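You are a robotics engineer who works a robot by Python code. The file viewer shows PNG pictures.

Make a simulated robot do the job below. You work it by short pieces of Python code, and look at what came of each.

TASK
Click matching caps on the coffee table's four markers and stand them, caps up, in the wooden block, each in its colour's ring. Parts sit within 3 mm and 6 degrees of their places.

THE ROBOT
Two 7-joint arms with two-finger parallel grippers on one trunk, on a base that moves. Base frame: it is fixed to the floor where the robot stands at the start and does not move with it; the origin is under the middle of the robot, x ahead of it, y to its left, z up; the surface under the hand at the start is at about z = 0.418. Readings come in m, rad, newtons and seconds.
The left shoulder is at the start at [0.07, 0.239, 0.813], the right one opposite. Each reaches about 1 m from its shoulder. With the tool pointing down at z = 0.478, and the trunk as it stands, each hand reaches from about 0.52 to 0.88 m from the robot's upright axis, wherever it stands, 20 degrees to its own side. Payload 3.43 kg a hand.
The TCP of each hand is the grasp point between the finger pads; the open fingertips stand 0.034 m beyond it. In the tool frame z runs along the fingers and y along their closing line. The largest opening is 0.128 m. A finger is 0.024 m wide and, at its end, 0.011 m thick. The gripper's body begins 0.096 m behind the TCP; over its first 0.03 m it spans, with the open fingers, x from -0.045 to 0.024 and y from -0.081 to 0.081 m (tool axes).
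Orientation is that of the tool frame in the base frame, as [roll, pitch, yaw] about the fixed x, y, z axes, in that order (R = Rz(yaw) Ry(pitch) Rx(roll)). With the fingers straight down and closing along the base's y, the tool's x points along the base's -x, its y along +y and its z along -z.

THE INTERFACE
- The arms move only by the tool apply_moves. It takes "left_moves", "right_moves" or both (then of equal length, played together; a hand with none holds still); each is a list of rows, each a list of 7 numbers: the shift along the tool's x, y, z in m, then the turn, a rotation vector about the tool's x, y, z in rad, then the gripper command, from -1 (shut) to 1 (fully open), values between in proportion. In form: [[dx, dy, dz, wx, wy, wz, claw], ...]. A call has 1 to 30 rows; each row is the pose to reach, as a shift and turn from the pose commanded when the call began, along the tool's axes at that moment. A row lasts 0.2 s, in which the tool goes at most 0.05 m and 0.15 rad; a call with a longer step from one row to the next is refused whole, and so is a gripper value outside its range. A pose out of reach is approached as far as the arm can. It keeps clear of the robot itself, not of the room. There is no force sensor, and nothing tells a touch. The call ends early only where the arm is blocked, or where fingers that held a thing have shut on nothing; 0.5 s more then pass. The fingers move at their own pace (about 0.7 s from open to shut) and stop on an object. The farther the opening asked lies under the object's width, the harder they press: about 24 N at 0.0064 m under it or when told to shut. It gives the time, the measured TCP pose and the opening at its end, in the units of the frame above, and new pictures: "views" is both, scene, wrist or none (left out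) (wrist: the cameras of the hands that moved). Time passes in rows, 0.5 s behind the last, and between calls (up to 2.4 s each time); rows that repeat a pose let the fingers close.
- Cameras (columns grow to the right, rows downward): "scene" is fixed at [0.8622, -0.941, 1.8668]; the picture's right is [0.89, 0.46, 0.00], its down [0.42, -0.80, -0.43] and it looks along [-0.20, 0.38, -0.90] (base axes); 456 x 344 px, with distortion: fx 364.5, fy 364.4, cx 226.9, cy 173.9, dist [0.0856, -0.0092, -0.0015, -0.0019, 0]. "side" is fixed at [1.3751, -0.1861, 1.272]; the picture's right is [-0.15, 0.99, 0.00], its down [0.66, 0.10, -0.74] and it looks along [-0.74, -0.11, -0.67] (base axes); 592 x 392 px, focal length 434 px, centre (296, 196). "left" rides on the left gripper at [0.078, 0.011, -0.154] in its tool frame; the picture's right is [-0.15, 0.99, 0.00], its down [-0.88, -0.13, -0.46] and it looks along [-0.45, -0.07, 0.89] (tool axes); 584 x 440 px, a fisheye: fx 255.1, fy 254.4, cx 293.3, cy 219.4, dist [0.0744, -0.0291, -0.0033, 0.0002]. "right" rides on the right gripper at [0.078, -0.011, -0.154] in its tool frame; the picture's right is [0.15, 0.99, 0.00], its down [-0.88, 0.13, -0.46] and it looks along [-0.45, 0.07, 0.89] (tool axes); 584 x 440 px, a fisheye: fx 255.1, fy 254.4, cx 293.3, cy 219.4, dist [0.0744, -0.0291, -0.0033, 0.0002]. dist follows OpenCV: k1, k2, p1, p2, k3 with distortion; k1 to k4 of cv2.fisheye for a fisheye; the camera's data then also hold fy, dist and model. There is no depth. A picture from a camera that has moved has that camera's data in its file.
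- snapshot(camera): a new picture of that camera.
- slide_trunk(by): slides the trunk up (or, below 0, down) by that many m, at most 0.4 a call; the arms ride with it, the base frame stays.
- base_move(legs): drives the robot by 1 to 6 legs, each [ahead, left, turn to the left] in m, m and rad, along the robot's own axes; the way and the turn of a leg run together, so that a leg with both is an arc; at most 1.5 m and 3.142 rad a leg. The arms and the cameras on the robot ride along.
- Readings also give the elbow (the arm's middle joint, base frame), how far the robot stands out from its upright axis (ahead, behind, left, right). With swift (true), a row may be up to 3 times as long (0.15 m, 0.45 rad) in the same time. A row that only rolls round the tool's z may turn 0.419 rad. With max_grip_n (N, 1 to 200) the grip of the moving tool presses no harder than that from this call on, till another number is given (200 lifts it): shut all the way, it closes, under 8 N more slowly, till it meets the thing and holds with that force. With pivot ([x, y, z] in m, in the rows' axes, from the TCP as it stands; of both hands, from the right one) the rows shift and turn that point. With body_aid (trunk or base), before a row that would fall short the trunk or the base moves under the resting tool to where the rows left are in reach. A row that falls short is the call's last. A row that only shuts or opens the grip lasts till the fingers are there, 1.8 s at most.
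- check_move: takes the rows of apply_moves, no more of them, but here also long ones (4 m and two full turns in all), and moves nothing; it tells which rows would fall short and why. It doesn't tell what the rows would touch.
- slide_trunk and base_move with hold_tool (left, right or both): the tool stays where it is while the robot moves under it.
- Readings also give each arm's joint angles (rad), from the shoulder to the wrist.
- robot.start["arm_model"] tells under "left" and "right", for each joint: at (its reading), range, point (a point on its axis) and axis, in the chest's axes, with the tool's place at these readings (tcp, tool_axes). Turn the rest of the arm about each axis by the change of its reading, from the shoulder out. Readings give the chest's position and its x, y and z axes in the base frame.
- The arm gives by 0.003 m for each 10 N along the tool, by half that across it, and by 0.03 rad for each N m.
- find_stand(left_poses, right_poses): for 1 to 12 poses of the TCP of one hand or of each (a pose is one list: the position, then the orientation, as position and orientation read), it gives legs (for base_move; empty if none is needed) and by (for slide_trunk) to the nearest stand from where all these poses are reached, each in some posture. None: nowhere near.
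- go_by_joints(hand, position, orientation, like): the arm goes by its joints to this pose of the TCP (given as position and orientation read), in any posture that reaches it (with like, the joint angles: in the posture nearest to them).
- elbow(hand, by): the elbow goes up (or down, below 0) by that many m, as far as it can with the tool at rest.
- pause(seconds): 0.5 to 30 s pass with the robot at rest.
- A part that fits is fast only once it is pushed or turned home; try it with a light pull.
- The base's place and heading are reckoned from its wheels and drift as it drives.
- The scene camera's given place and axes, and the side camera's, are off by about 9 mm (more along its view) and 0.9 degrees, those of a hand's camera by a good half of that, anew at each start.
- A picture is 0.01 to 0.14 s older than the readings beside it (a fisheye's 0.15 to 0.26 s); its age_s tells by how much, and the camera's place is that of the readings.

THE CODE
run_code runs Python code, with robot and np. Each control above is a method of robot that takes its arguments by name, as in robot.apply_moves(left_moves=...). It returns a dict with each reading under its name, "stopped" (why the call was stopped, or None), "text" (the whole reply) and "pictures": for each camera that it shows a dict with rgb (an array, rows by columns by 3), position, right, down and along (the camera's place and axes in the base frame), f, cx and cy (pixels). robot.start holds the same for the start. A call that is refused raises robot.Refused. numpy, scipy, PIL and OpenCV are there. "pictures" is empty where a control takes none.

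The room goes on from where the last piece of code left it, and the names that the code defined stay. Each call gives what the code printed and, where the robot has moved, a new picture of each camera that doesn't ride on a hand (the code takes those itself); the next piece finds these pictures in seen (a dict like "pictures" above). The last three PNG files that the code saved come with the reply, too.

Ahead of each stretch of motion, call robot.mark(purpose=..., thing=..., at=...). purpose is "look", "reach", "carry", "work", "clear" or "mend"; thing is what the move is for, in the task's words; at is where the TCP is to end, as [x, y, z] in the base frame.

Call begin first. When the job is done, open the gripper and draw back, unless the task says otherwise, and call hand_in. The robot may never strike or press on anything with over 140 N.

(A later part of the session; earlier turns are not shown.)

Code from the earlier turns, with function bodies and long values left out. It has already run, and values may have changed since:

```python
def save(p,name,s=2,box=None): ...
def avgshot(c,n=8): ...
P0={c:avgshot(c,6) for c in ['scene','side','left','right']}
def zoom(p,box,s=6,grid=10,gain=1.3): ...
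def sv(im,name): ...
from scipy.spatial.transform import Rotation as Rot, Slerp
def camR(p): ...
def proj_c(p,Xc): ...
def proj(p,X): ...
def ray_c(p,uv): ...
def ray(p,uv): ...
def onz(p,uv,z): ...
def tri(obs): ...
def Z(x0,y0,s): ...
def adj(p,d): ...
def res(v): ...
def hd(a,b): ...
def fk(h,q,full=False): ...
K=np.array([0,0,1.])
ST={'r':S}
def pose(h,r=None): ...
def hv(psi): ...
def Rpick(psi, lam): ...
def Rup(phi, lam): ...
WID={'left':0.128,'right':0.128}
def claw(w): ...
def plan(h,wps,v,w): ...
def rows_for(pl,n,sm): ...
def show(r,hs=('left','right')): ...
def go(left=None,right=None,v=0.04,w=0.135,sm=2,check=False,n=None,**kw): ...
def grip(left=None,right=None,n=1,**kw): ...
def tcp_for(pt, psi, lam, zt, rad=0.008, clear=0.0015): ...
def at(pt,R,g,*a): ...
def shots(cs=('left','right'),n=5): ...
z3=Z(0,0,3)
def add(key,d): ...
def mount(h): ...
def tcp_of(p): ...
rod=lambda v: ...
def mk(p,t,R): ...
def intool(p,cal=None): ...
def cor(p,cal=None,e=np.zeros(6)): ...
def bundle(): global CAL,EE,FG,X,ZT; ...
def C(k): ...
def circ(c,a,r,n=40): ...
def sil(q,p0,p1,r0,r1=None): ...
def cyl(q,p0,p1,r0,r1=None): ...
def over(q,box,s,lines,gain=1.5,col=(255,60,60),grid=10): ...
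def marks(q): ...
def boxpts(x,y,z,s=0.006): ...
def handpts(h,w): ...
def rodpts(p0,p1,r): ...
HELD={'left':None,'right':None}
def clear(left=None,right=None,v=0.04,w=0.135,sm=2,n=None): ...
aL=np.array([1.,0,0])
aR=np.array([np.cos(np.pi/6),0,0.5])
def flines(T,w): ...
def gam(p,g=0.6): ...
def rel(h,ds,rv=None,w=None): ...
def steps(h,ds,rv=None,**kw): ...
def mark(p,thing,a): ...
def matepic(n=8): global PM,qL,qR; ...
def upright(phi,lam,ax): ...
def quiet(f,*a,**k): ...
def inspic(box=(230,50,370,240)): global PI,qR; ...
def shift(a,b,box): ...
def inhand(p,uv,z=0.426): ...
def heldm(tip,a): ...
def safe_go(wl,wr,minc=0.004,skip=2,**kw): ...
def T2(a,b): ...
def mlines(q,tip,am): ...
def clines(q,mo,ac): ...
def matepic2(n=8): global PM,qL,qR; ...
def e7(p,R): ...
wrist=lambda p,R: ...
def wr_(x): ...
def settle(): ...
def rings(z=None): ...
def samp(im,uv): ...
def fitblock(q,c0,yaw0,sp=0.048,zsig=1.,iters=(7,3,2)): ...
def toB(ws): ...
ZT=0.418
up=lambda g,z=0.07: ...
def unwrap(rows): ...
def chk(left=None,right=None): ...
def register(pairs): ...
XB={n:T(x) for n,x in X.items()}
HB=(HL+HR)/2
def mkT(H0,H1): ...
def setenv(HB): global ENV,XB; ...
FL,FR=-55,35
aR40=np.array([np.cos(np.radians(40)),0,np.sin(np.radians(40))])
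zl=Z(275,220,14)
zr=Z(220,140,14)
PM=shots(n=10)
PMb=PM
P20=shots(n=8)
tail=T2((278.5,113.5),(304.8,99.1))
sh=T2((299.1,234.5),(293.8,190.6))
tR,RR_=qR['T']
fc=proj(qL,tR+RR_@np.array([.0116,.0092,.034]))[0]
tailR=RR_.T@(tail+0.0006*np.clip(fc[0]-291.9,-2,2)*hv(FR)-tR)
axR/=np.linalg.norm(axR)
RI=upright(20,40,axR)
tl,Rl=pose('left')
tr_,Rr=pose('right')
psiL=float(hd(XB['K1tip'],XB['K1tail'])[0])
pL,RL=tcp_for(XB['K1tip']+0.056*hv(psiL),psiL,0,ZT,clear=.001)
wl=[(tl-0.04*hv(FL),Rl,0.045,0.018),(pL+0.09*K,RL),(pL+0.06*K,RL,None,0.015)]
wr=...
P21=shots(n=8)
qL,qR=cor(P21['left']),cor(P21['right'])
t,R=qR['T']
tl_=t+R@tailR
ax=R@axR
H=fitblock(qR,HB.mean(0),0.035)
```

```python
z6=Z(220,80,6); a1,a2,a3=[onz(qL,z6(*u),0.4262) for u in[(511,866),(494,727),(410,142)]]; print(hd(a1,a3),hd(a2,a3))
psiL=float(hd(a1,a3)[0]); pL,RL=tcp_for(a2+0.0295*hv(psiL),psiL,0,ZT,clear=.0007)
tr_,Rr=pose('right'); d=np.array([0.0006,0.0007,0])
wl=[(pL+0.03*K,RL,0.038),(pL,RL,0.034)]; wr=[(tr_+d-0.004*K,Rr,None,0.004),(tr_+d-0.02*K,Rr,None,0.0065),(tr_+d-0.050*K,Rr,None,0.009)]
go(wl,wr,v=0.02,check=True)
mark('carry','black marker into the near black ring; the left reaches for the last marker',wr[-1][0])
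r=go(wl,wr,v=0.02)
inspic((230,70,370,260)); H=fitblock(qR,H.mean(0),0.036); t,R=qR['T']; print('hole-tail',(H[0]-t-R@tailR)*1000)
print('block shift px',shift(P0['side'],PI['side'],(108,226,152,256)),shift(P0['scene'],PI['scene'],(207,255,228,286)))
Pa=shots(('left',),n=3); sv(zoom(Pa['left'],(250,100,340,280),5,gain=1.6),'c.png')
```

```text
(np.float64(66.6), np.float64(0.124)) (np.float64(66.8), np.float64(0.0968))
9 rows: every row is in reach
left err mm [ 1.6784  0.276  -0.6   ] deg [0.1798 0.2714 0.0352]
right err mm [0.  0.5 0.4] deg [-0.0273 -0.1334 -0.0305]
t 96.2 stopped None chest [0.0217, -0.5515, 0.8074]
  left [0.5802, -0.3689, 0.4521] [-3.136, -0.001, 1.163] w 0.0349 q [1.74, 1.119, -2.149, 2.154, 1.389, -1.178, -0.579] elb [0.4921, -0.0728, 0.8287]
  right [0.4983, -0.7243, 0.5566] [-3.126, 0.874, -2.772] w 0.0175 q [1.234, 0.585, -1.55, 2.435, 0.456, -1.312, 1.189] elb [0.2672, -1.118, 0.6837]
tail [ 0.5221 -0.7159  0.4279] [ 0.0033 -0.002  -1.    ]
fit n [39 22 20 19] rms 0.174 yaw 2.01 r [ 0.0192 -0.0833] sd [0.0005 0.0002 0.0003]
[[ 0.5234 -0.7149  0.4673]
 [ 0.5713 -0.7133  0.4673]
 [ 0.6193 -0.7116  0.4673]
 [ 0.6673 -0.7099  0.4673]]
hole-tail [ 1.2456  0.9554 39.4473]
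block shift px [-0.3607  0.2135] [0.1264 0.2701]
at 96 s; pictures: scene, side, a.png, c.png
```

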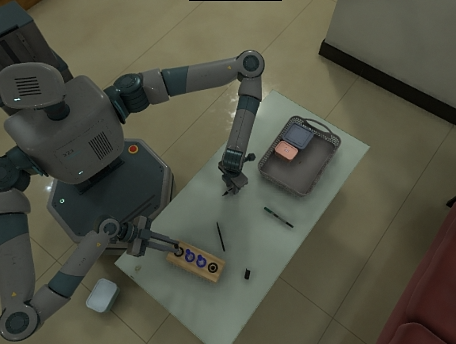

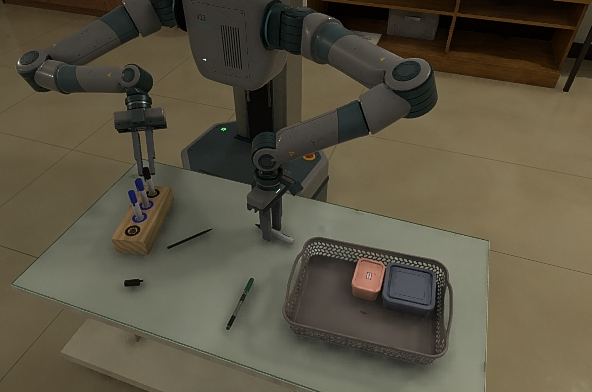

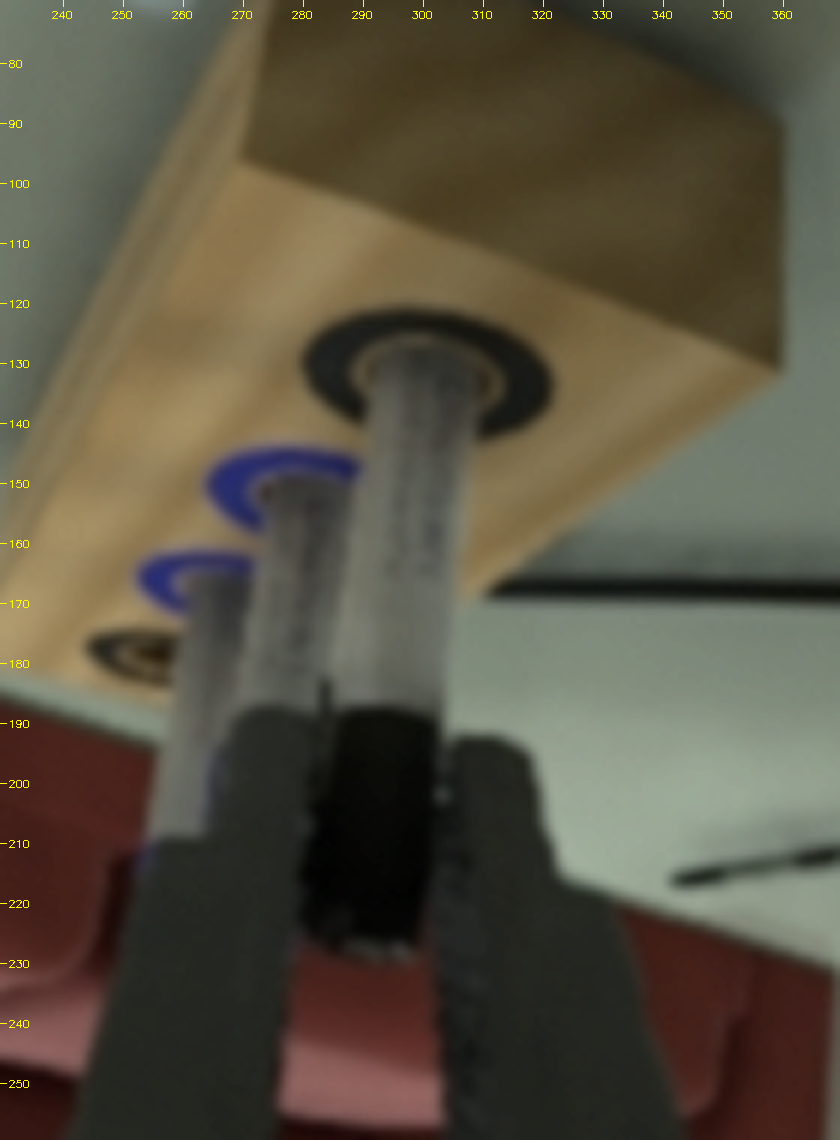

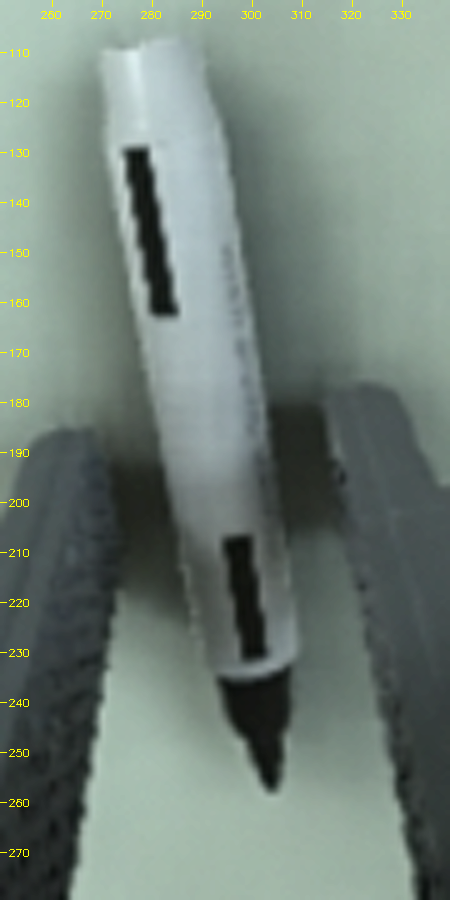

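```python
mark('clear','let go of the black marker (right hand); the left grips the last marker',pose('right')[0])
r=grip(left=0,right=0.04)
P22=shots(('left',),n=5); sv(zoom(P22['left'],(250,100,340,280),5,gain=1.6),'c.png')
assert 0.013<r['left_grip_width']<0.0165
FULL=[0,1,2]; setenv(HB)
tipL=inhand(P22['left'],(304.0,258.0),0.4262); print(tipL); HELD['left']=heldm(tipL,aL); HELD['right']=None
bc=np.r_[ST['r']['robot x, y, heading'][:2],0]; dth=np.radians(27); Rb=rod([0,0,-dth]); print(bc)
psiR=106; pR,RR=tcp_for(XB['ck1']-0.002*hv(psiR),psiR,30,ZT,clear=.001)
pre=lambda x:(Rb@(x[0]-bc)+bc,Rb@x[1])
tl,Rl=pose('left'); tr_,Rr=pose('right')
J=np.array([0.67,-0.55,0.675])
wl=[(tl+0.07*K,Rl),at(J,Rup(FL,0),tipL)]
wait=pre((pR+0.15*K-[0.02,0,0],RR))
wr=[(tr_+0.055*K-0.01*hv(20),Rr,0.045,0.02),wait]
chk(None,[pose('right')]+wr+[pre((pR,RR))])
mark('reach','last black cap (right hand); the left carries the last marker',wait[0])
r=safe_go(wl,wr)
```

```text
t 96.8 stopped None chest [0.0219, -0.5515, 0.8074]
  left [0.5802, -0.3691, 0.4519] [-3.136, 0.0, 1.163] w 0.015 q [1.738, 1.119, -2.149, 2.154, 1.391, -1.178, -0.581] elb [0.4921, -0.0728, 0.8287]
  right [0.4996, -0.7261, 0.5535] [-3.128, 0.872, -2.772] w 0.0395 q [1.23, 0.586, -1.552, 2.433, 0.452, -1.311, 1.187] elb [0.2653, -1.1188, 0.682]
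[-0.0563  0.0001  0.0263]
[ 0.0212 -0.5536  0.    ]
every row is in reach
23 rows: every row is in reach
left-table [8, 30, 57, 70, 71, 72, 72, 73, 75, 76, 78, 81, 84, 87, 91, 96, 101, 106, 112, 110, 103, 98, 97]
left-basket [24, 24, 24, 28, 37, 46, 55, 66, 77, 89, 101, 114, 109, 99, 89, 80, 72, 69, 69, 71, 76, 84, 87]
left-handle [68, 60, 58, 58, 57, 58, 61, 66, 73, 81, 90, 98, 92, 85, 80, 76, 73, 72, 75, 83, 91, 89, 88]
right-block [59, 74, 93, 105, 106, 106, 107, 111, 115, 119, 124, 132, 140, 149, 160, 171, 184, 197, 210, 220, 231, 240, 243]
right-m1 [7, 8, 12, 17, 19, 20, 25, 37, 53, 70, 89, 107, 126, 145, 165, 183, 200, 212, 224, 236, 249, 259, 263]
right-m2 [26, 29, 38, 49, 49, 45, 43, 46, 53, 64, 79, 95, 112, 130, 149, 167, 186, 205, 218, 229, 241, 251, 254]
left err mm [-1.2486 -0.6318  0.2185] deg [ 0.0915  0.047  -0.0612]
right err mm [-2.9125 -0.3122  1.8551] deg [-0.3396 -0.0645 -0.3495]
t 102.9 stopped None chest [0.022, -0.5533, 0.8088]
  left [0.6536, -0.5291, 0.6189] [3.006, 1.569, 2.045] w 0.015 q [0.305, 1.114, -0.644, 2.253, -0.335, -0.276, 1.374] elb [0.3748, -0.0257, 0.6191]
  right [0.6314, -1.0079, 0.6063] [3.139, -0.518, 1.374] w 0.0434 q [1.361, 0.595, -1.107, 1.138, 1.751, -1.616, 1.955] elb [0.2755, -1.13, 0.7466]
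at 103 s; pictures: scene, side, c.png
```

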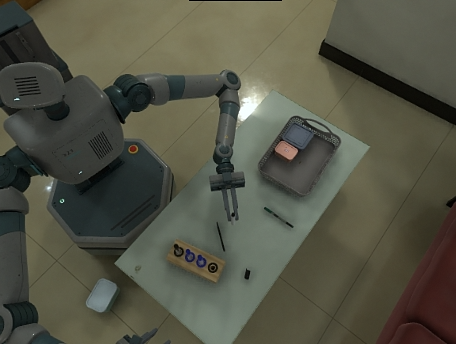

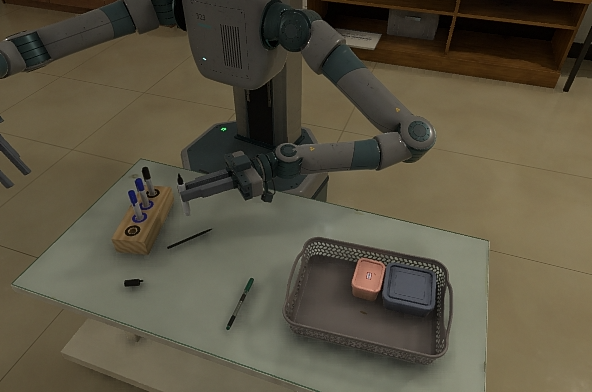

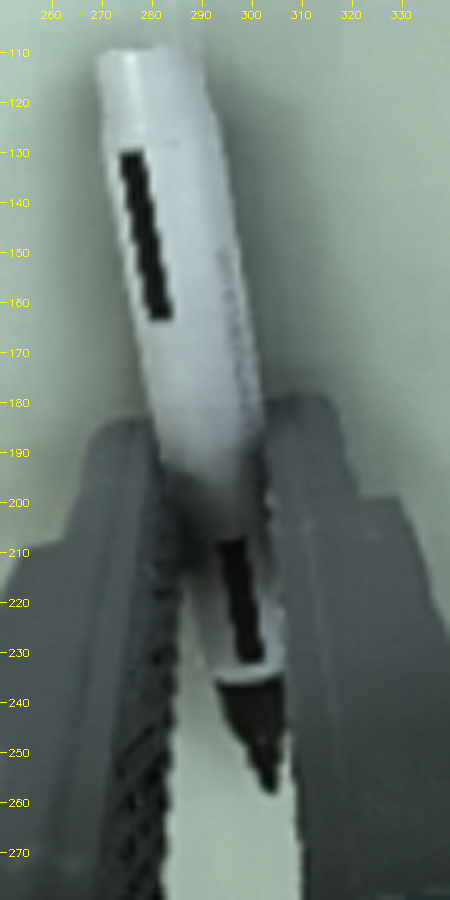

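```python
mark('reach','last black cap (turn the base)',Rb.T@(pose('right')[0]-bc)+bc)
r=robot.base_move(legs=[[0,0,float(dth)]],hold_tool='left'); ST['r']=r; print(r['stopped']); settle(); print(ST['r']['text'])
P23=shots(n=6); qL,qR=cor(P23['left']),cor(P23['right'])
sv(over(qR,(0,0,584,320),3,[circ(h,K,.0193) for h in HB]+clines(qR,XB['ck1']+0.016*hv(psiR),hv(psiR)),gain=1.4,grid=20),'b.png')
```

```text
None
time: 108.0
left_position: [0.653, -0.5298, 0.619]
left_orientation: [-1.245, 1.569, -2.205]
left_grip_width: 0.015
left_joint angles: [0.993, 0.62, -1.319, 1.937, -0.091, -0.171, 1.182]
left_elbow: [0.3409, -0.0477, 0.6162]
right_position: [0.7712, -0.6814, 0.6054]
right_orientation: [3.139, -0.52, 1.843]
right_grip_width: 0.0434
right_joint angles: [1.361, 0.597, -1.107, 1.141, 1.751, -1.616, 1.958]
right_elbow: [0.5077, -0.9549, 0.7477]
trunk travel left (down, up): [-0.289, 0.651]
robot x, y, heading: [0.0193, -0.552, 0.122]
stands out: [0.809, 0.299, 0.538, 0.54]
chest position: [0.0224, -0.5533, 0.8083]
chest axes: [[0.9924, 0.1226, -0.0046], [-0.1226, 0.9925, 0.0004], [0.0046, 0.0002, 1.0]]
at 108 s; pictures: scene, side, b.png
```

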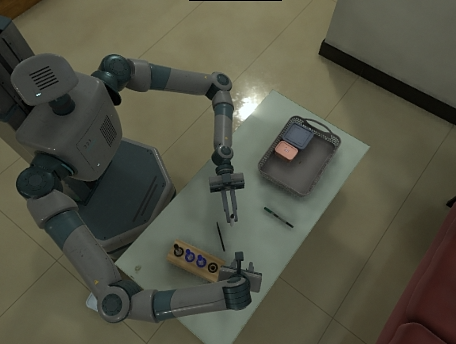

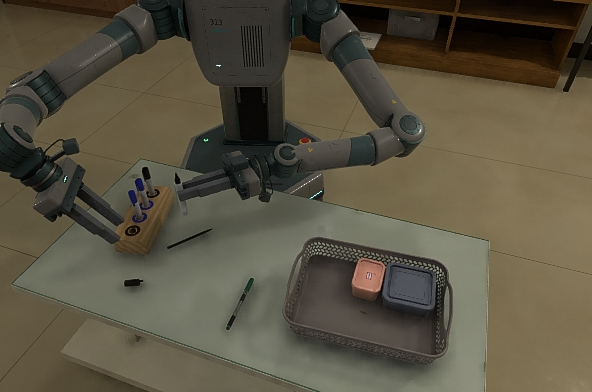

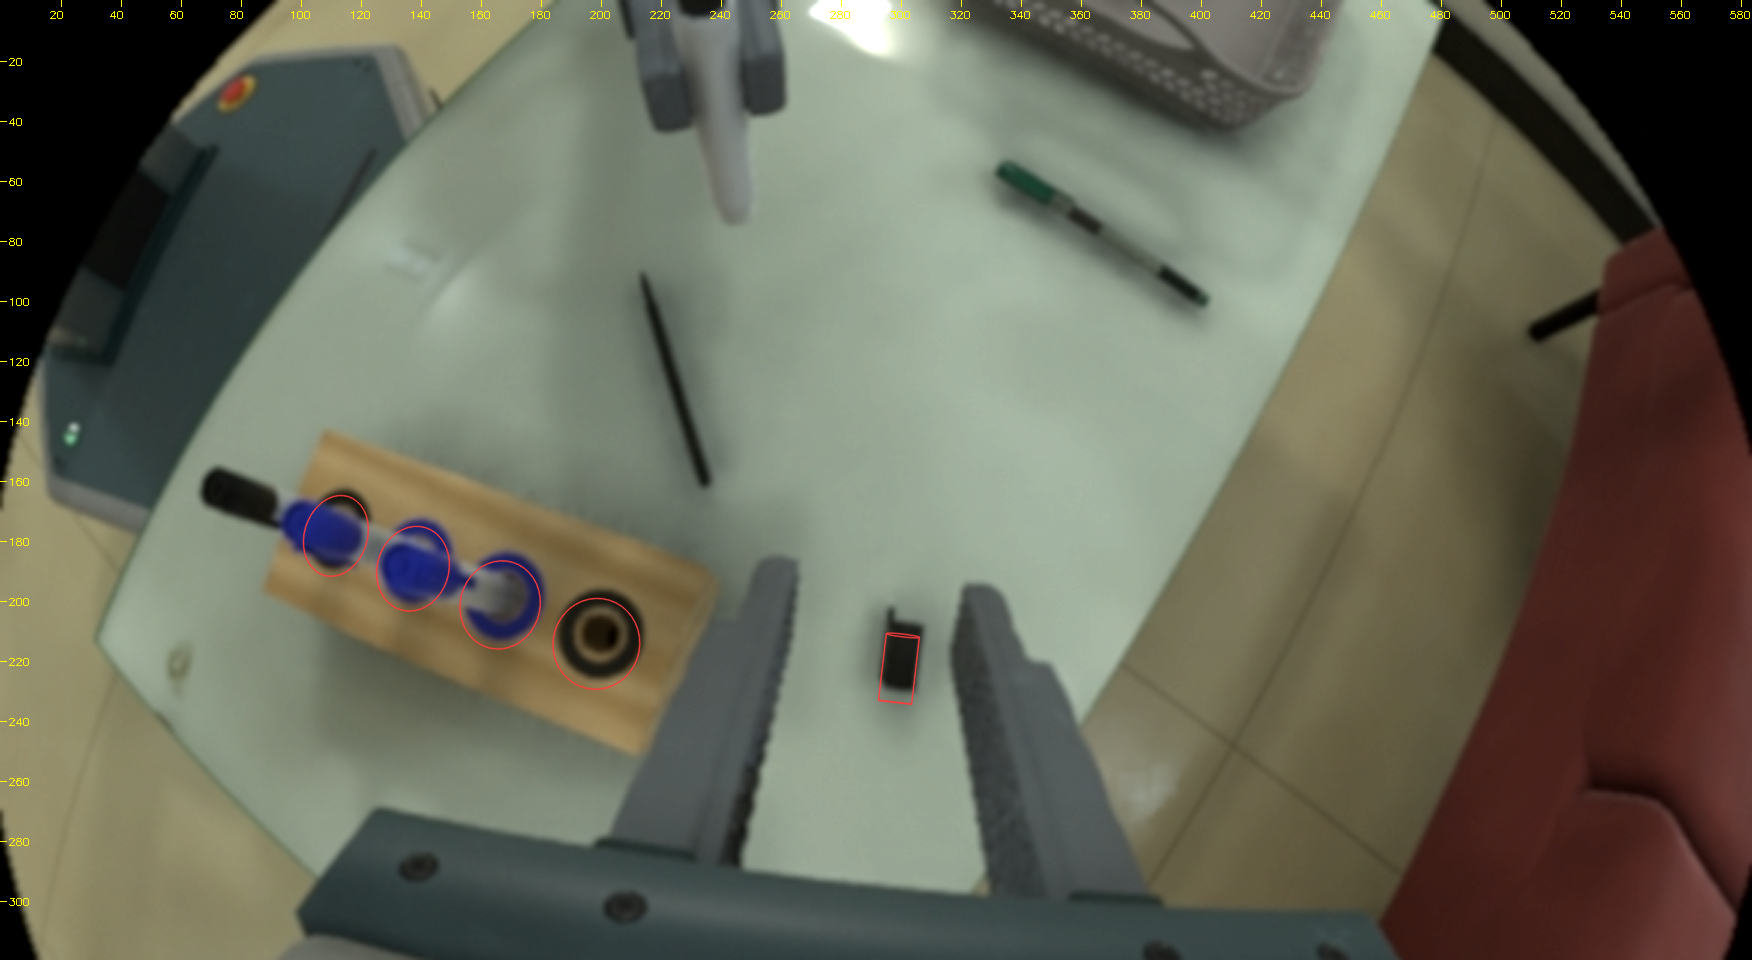

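```python
HB=fitblock(qR,HB.mean(0)+[0,0.004,0],0.037,zsig=0.0005,iters=(4,2,2)); setenv(HB)
c1,c2=onz(qR,z3(906,623),0.426),onz(qR,z3(898,690),0.426); print(hd(c2,c1),(c1+c2)/2,XB['ck1'])
cc=(c1+c2)/2; psiR=106.3
sv(np.hstack([over(gam(qR),(280,195,320,240),16,clines(qR,cc+0.016*hv(psiR),hv(psiR)),gain=1.2),zoom(gam(qR),(280,195,320,240),16,gain=1.2)]),'a.png')
```

```text
fit n [27 27 39 48] rms 0.177 yaw 2.51 r [ 0.0188 -0.007 ] sd [0.0002 0.0001 0.0003]
[[ 0.5213 -0.7123  0.4678]
 [ 0.5693 -0.7102  0.4678]
 [ 0.6172 -0.7081  0.4678]
 [ 0.6652 -0.706   0.4678]]
(np.float64(105.8), np.float64(0.0321)) [ 0.7894 -0.6618  0.426 ] [ 0.7903 -0.662   0.4253]
at 108 s; pictures: a.png
```

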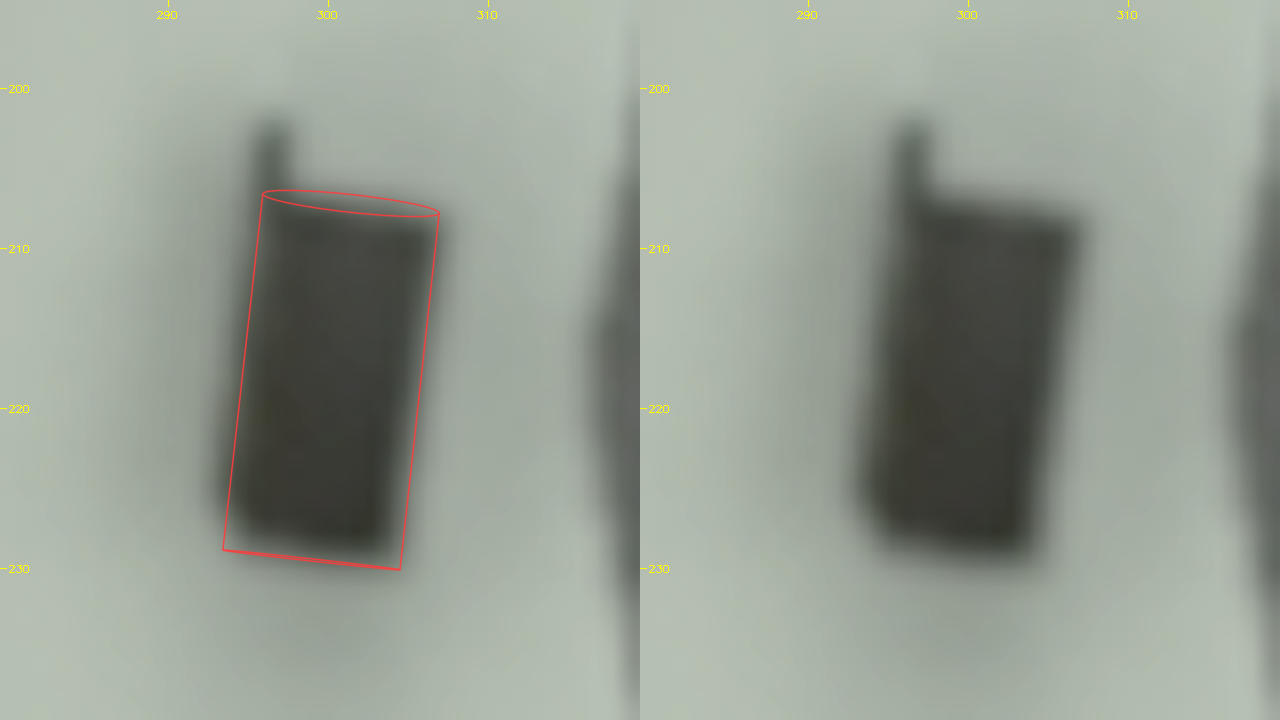

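```python
psiR=105.1; pR,RR=tcp_for(cc-0.002*hv(psiR)+0.0007*hv(psiR+90),psiR,30,ZT,clear=.0003)
mark('reach','last black cap',pR)
r=safe_go(None,[(pR+0.05*K,RR,0.04,0.035),(pR,RR,0.034,0.018)],minc=-0.001)
Pa=shots(('right',),n=4); q=cor(Pa['right']); t,R=q['T']
sv(over(gam(q),(250,160,340,260),9,clines(q,t+R@np.array([0.0115,0.0008,0.039]),R@aR),gain=1.3),'c.png')
```

```text
8 rows: every row is in reach
right-table [144, 120, 87, 58, 36, 19, 6, 1]
right-block [101, 82, 64, 56, 56, 55, 54, 55]
right err mm [0.4415 1.3465 1.1551] deg [-0.1514 -0.0106  0.1693]
t 110.9 stopped None chest [0.0224, -0.5532, 0.8083]
  right [0.7926, -0.6732, 0.4549] [-3.141, -0.521, 1.837] w 0.0334 q [1.203, 0.496, -1.147, 0.908, 1.681, -1.452, 1.738] elb [0.5075, -0.9126, 0.6825]
at 111 s; pictures: scene, side, c.png
```

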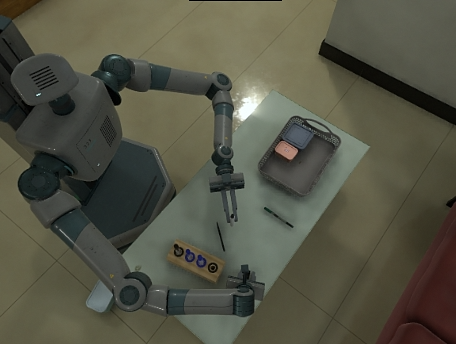

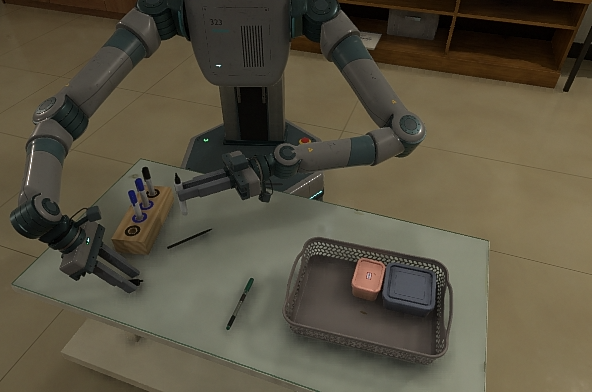

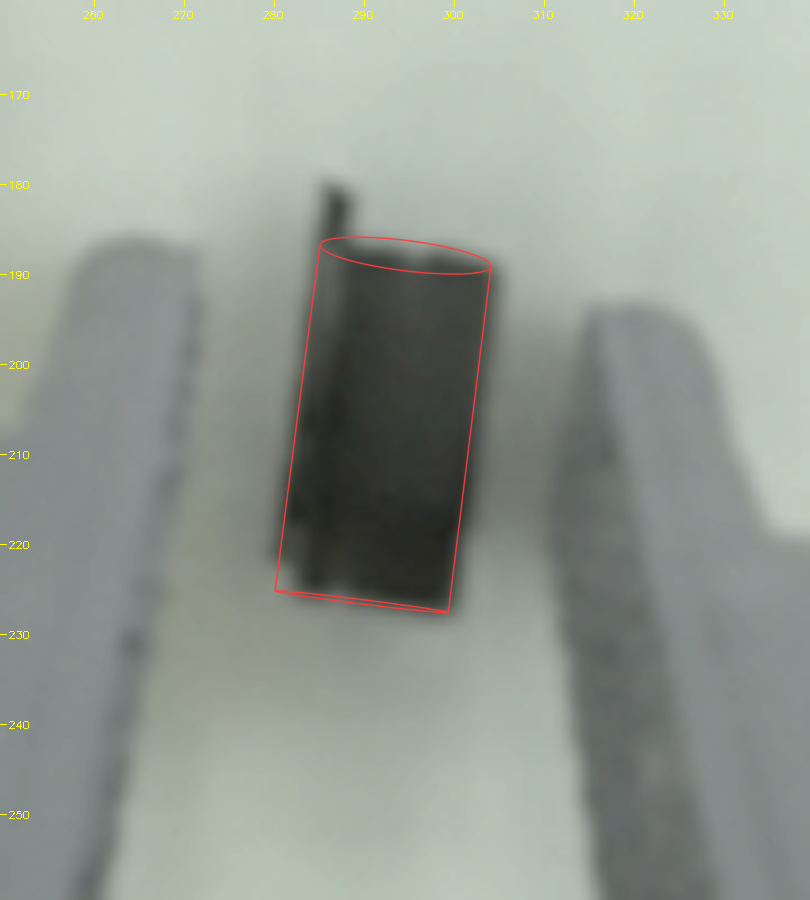

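```python
d=pose('right')[1].T@(-0.001*K)+[0,0.0005,0]
r=robot.apply_moves(right_moves=[[*d,0,0,0,claw(0.029)],[*d,0,0,0,-1]]); ST['r']=r; WID['right']=0; show(r,['right'])
P24=shots(n=4); sv(zoom(gam(P24['right']),(250,160,340,260),6,gain=1.3),'c.png')
assert 0.016<r['right_grip_width']<0.019
mouthR=np.array([0.0115,0.0008,0.038]); HELD['right']=rodpts(mouthR,mouthR-.034*aR,.008)
tL,RL_=cor(P24['left'])['T']; Jt=tL+RL_@tipL; FR=35
tr_,Rr=pose('right'); Re=Rup(FR,30); rv=Rot.from_matrix(Re@Rr.T).as_rotvec(); print(np.degrees(rv),Jt)
wr=[(tr_+0.06*K,Rr),at(np.array([0.755,-0.62,0.635]),rod(rv/2)@Rr,mouthR),at(Jt+0.04*K,Re,mouthR),at(Jt+0.009*K,Re,mouthR,None,0.012)]
chk(None,[pose('right')]+wr+[at(HB[3]+0.15*K,Rup(70,30),mouthR),at(HB[3]+0.057*K,Rup(70,30),mouthR)])
mark('carry','last black cap, to just above the last marker tip',wr[-1][0])
r=safe_go(None,wr); settle()
P25=shots(n=10); qL,qR=cor(P25['left']),cor(P25['right'])
sv(np.hstack([zoom(gam(qL),(275,220,325,295),14,gain=1.5),zoom(gam(qR),(270,140,320,215),14,gain=1.4)]),'a.png')
sv(np.hstack([zoom(gam(qL),(250,100,330,290),6),zoom(gam(qR),(260,45,340,235),6)]),'b.png')
```

```text
t 111.5 stopped None chest [0.0224, -0.5532, 0.8083]
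  right [0.7937, -0.6729, 0.4538] [-3.139, -0.521, 1.837] w 0.0174 q [1.203, 0.49, -1.145, 0.899, 1.681, -1.454, 1.735] elb [0.506, -0.9107, 0.6821]
[-34.5119 -96.0063  83.6867] [ 0.6673 -0.5509  0.6759]
every row is in reach
24 rows: every row is in reach
right-table [11, 39, 67, 85, 101, 118, 135, 152, 169, 186, 203, 216, 226, 235, 245, 254, 264, 275, 285, 293, 291, 280, 271, 268]
hands [136, 136, 132, 121, 113, 107, 105, 107, 106, 101, 94, 84, 71, 58, 47, 39, 30, 26, 29, 35, 33, 22, 14, 11]
right err mm [-1.6436 -1.384   0.1024] deg [ 0.3168  0.0242 -0.0549]
t 116.9 stopped None chest [0.0228, -0.5535, 0.804]
  right [0.6439, -0.5685, 0.714] [3.132, 1.05, -2.54] w 0.0174 q [1.459, 0.782, -1.333, 2.339, 0.688, -1.232, 1.155] elb [0.4733, -1.0226, 0.7748]
at 117 s; pictures: scene, side, c.png, a.png, b.png
```

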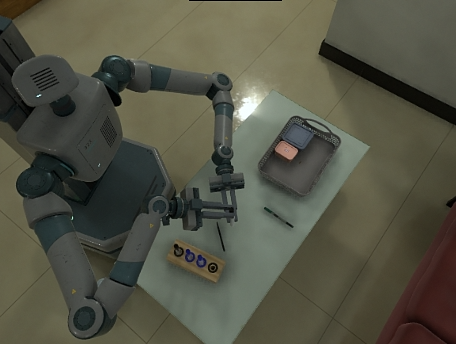

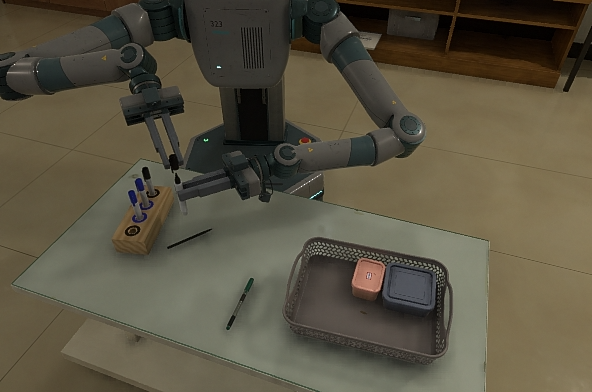

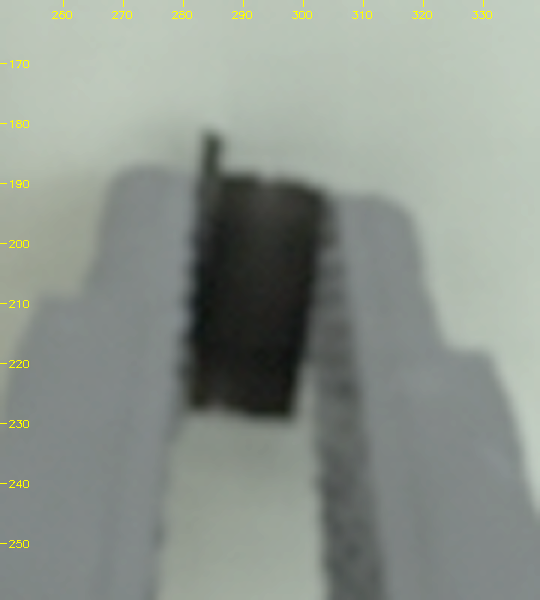

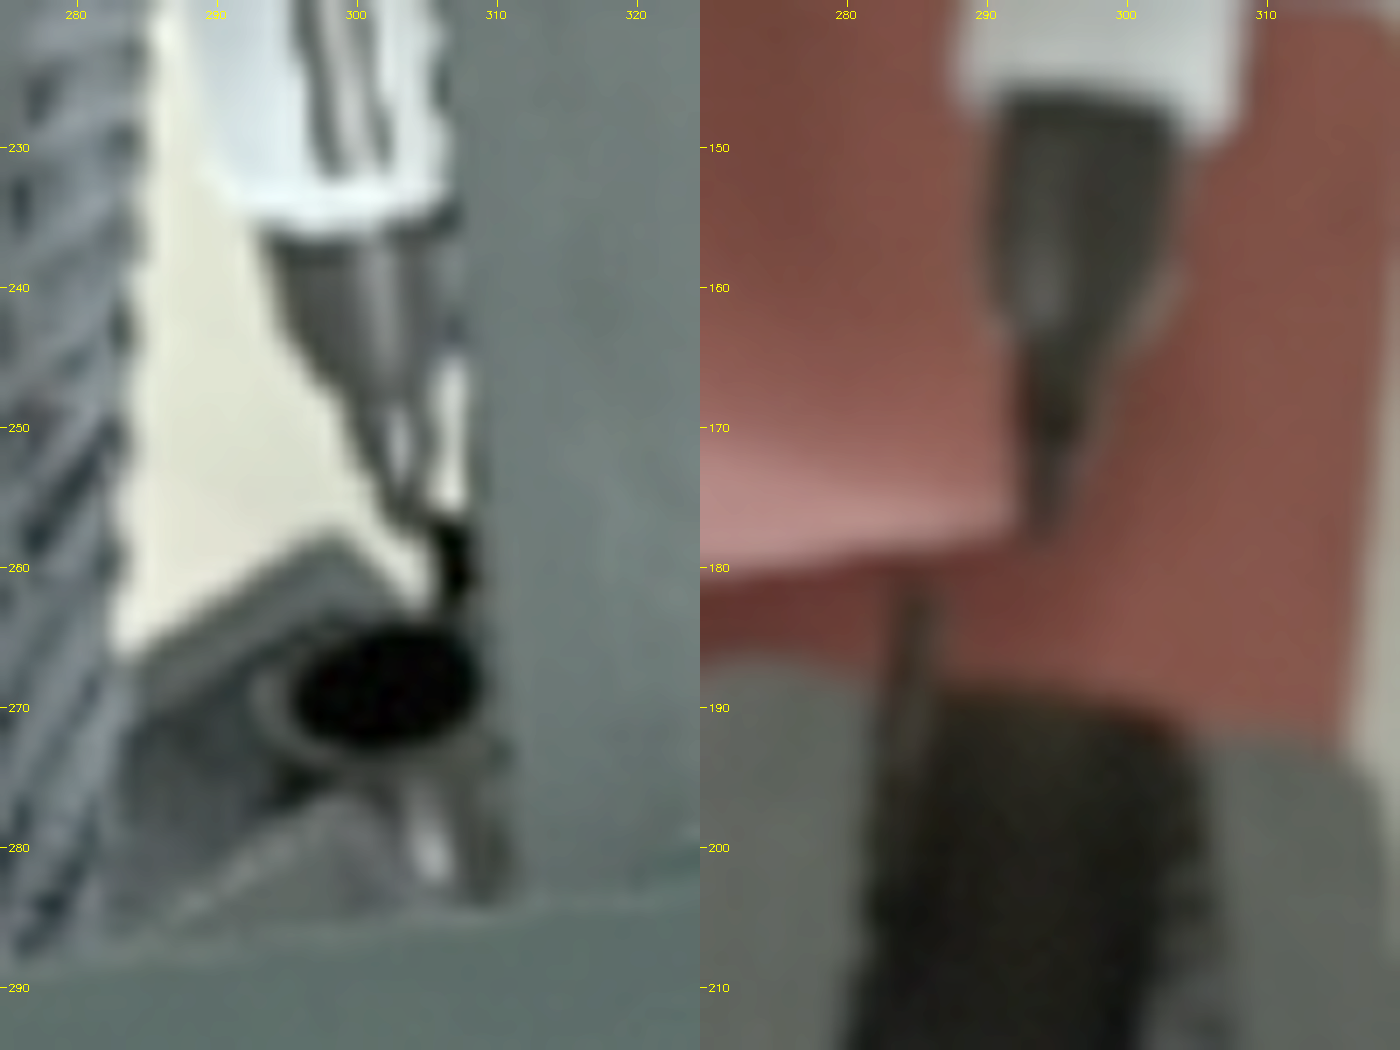

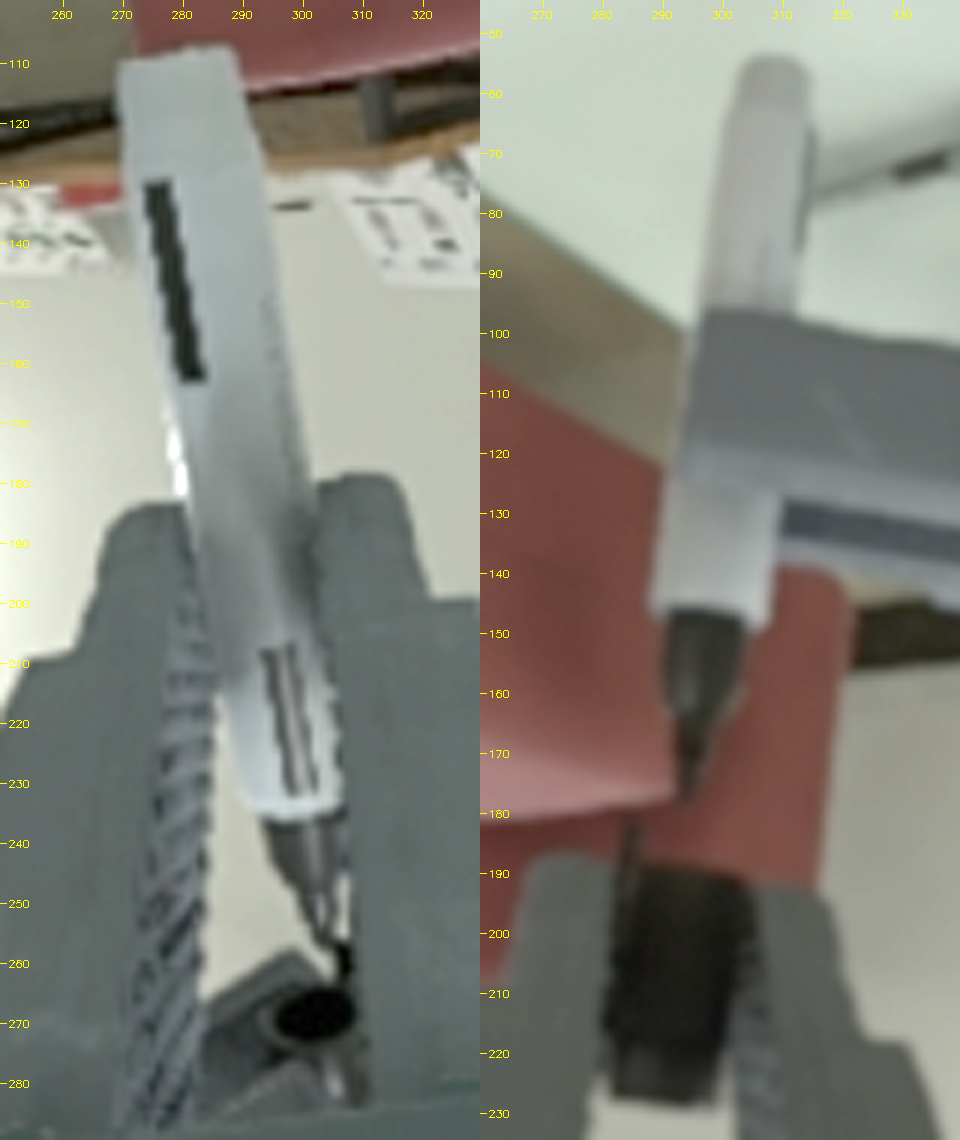

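```python
tip=T2((303.8,257.8),zr(1040,548)); tail=T2((279,107.8),(308.6,57.8)); mo=T2(zl(388,686),(293.9,190.2))
am=(tail-tip)/np.linalg.norm(tail-tip); tR,RR_=qR['T']; print('am',am,'ac',RR_@aR,'mo-tip',(mo-tip)*1000,RR_.T@(mo-tR))
d=0.85*(tip+0.015*am-mo)*[1,1,0]; gap=mo[2]-tip[2]; print(d,gap)
assert np.linalg.norm(d)<0.007 and 0.005<gap<0.014
mark('work','last black cap onto its marker',pose('right')[0]+d-(gap+0.009)*K)
r=steps('right',[0.7*d-0.003*K,d-0.008*K,d-(gap+0.005)*K,d-(gap+0.009)*K]); settle()
PM=shots(n=10); qL,qR=cor(PM['left']),cor(PM['right'])
sv(np.hstack([zoom(gam(qL),(275,220,325,295),14,gain=1.5),zoom(gam(qR),(270,150,320,225),14,gain=1.4)]),'a.png')
```

```text
res [0.1793 0.635 ] [-0.3189 -0.6135]
  res [1.4079 1.241 ] [ 0.219  -1.2689]
  res [0.0941 0.4115] [-0.232  -0.3983]
am [ 0.008   0.006  -0.9999] ac [ 0.0002  0.0056 -1.    ] mo-tip [-3.0906 -0.6934 10.3377] [0.0109 0.0002 0.0358]
[ 0.0027  0.0007 -0.    ] 0.010337655336725926
left moved [0.  0.  0.1] rot [ 0.0568 -0.0995  0.0573] w 0.015
right moved [  2.3   1.4 -18.4] rot [-0.0649  0.0945  0.    ] w 0.0174
t 118.6 None
at 119 s; pictures: scene, side, a.png
```

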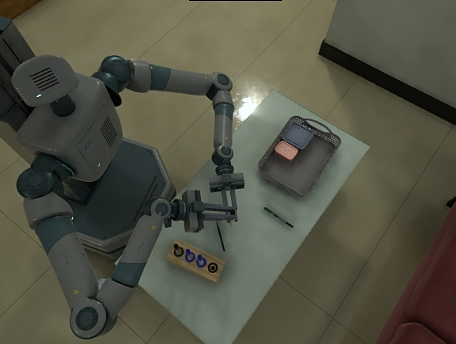

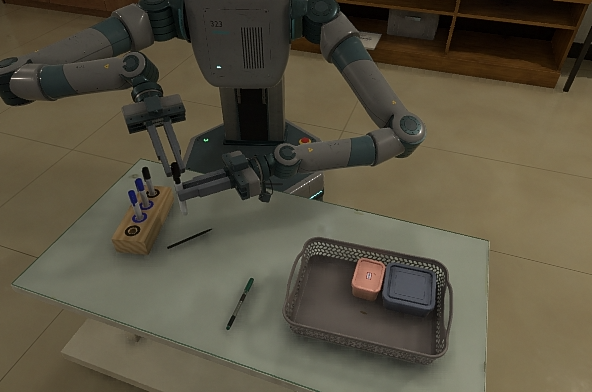

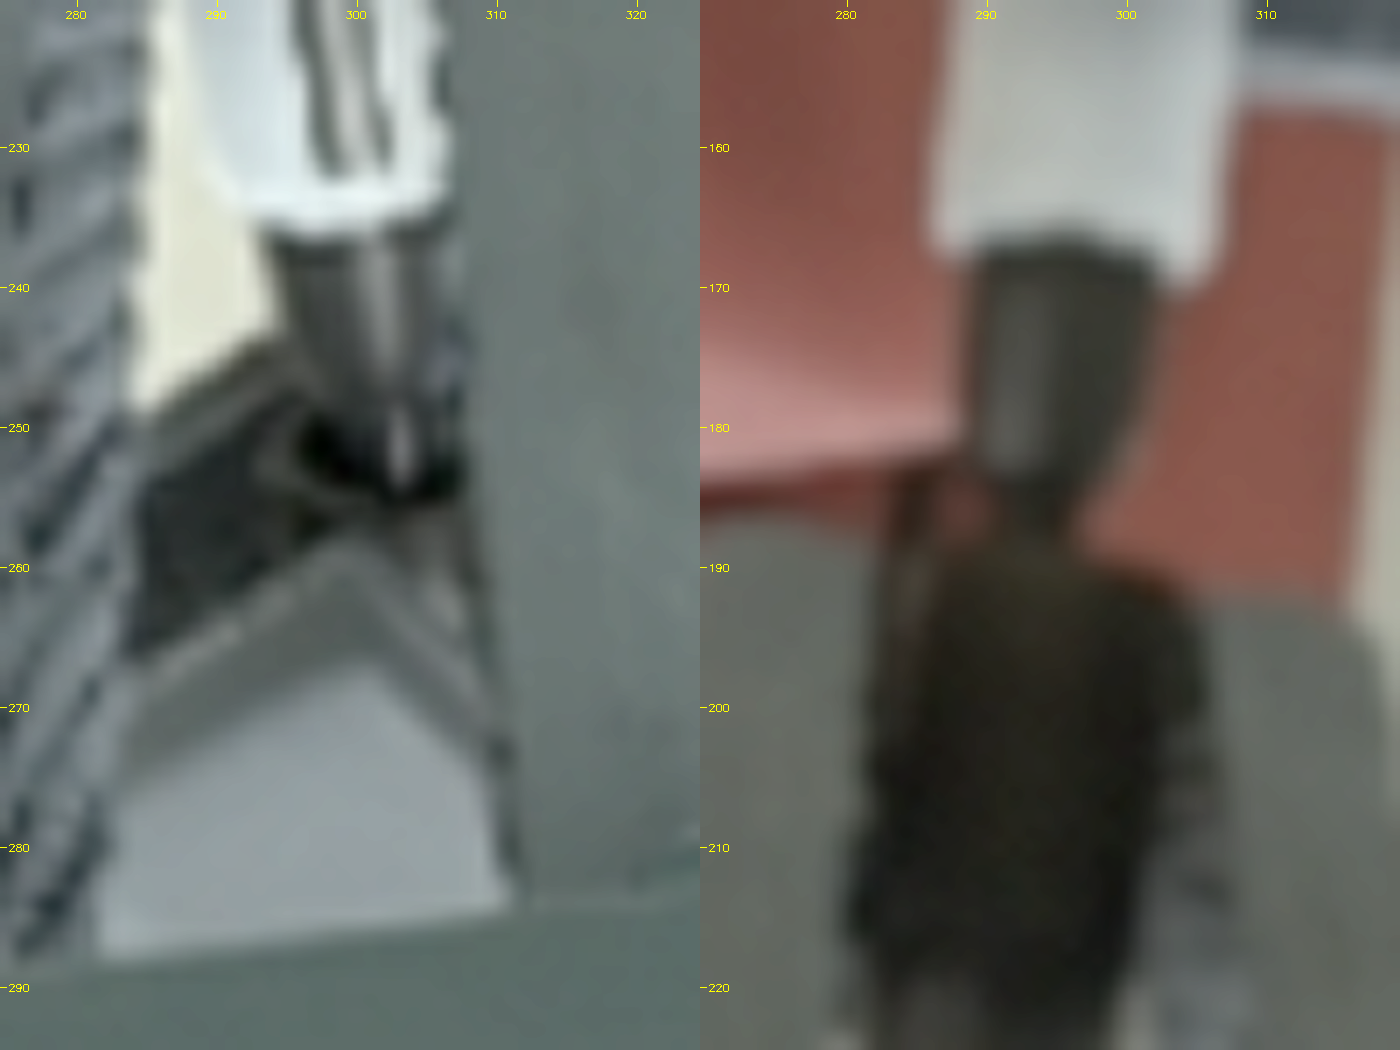

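```python
sh=T2((299.9,232.6),(296.0,168.7)); mo=T2((302.8,251.0),(293.9,190.2)); print((mo-sh)*1000)
d=0.0003*hv(FL+90)-0.0003*hv(FR+90); g=float(np.clip(mo[2]-sh[2],0.0175,0.019))
mark('work','press the last black cap home',pose('right')[0]+d-(g+0.004)*K)
r=steps('right',[d-z*K for z in(0.003,0.008,0.013,g,g+0.0045,g+0.0085)])
matepic(); PMb=PM
```

```text
res [0.0054 0.0156] [-0.0059 -0.0151]
  res [0.0159 0.0641] [-0.0306 -0.0617]
[-0.3424  0.2489 18.1532]
left moved [ 0.2 -1.1 -2.9] rot [ 0.5851  0.2178 -0.0002] w 0.015
right moved [  1.6  -1.3 -23.2] rot [ 0.2918 -0.4251  0.    ] w 0.0174
t 120.7 None
at 121 s; pictures: scene, side, a.png
```

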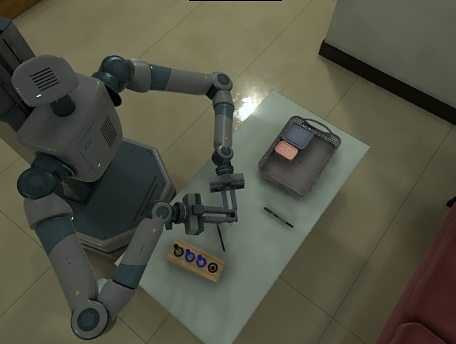

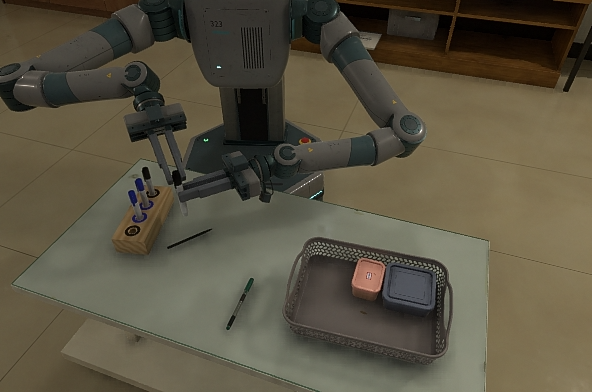

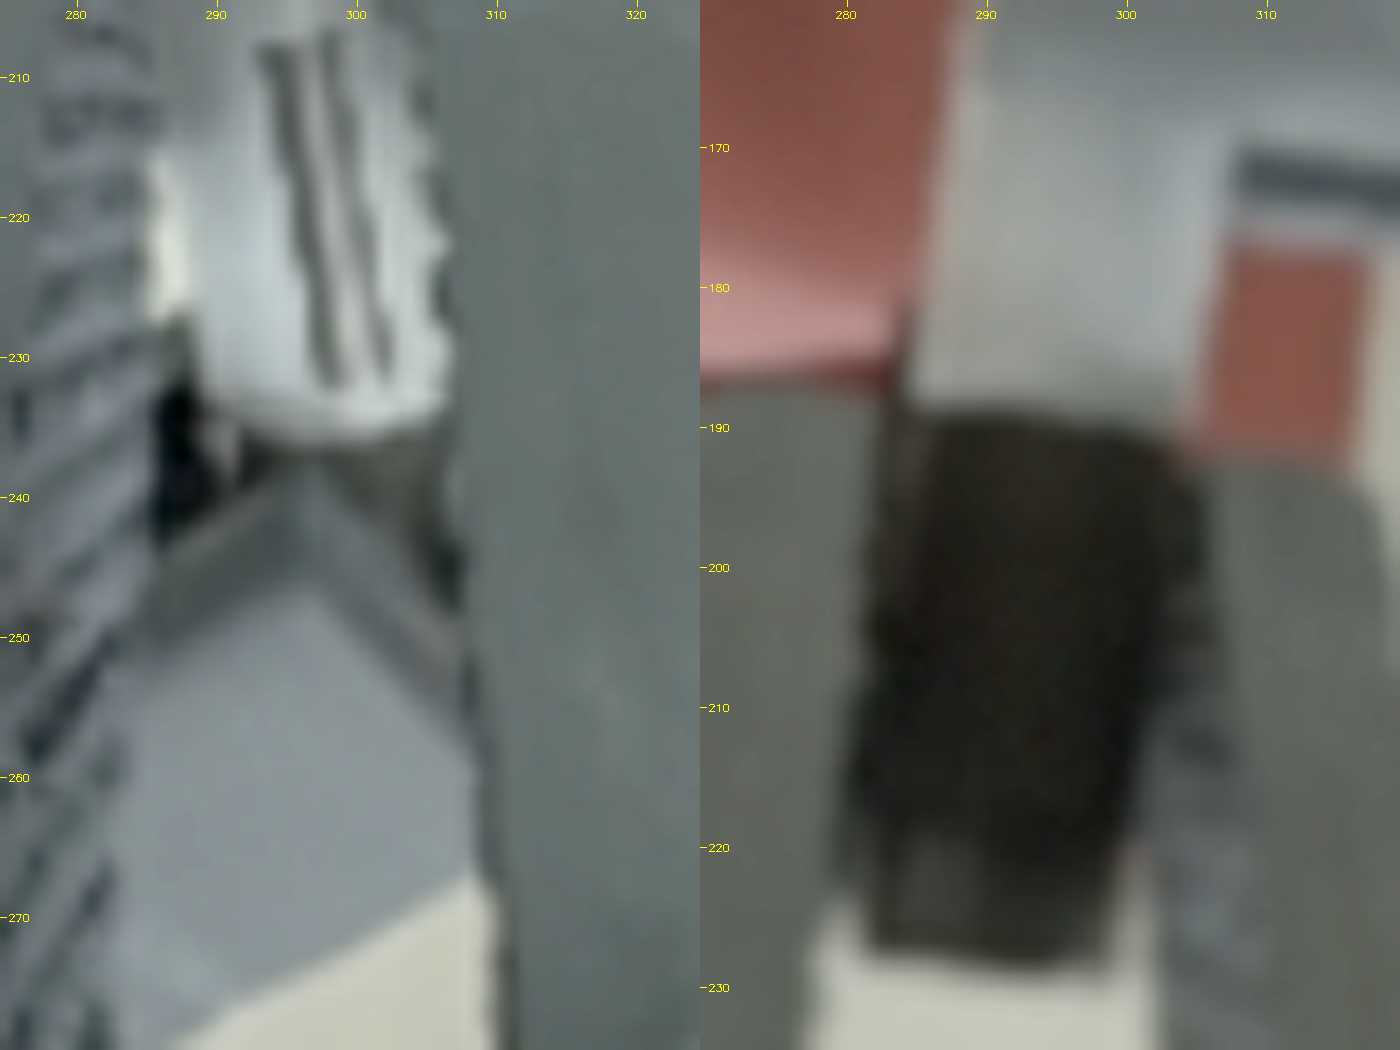

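```python
mark('work','light pull on the last black cap',pose('right')[0]+0.005*K)
r=steps('right',[0.0055*K,0.0103*K])
matepic()
print('cap vs marker shift px',shift(PMb['left'],PM['left'],(287,243,305,275)),shift(PMb['right'],PM['right'],(303,160,330,182)))
```

```text
left moved [-0.3 -0.2  5.3] rot [-0.6054 -0.2419  0.0002] w 0.015
right moved [-1.7  1.2  5.3] rot [-0.5733  0.3698 -0.0558] w 0.0174
t 121.5 None
cap vs marker shift px [0.0047 0.0084] [-0.0266 -0.0829]
at 122 s; pictures: scene, side, a.png
```

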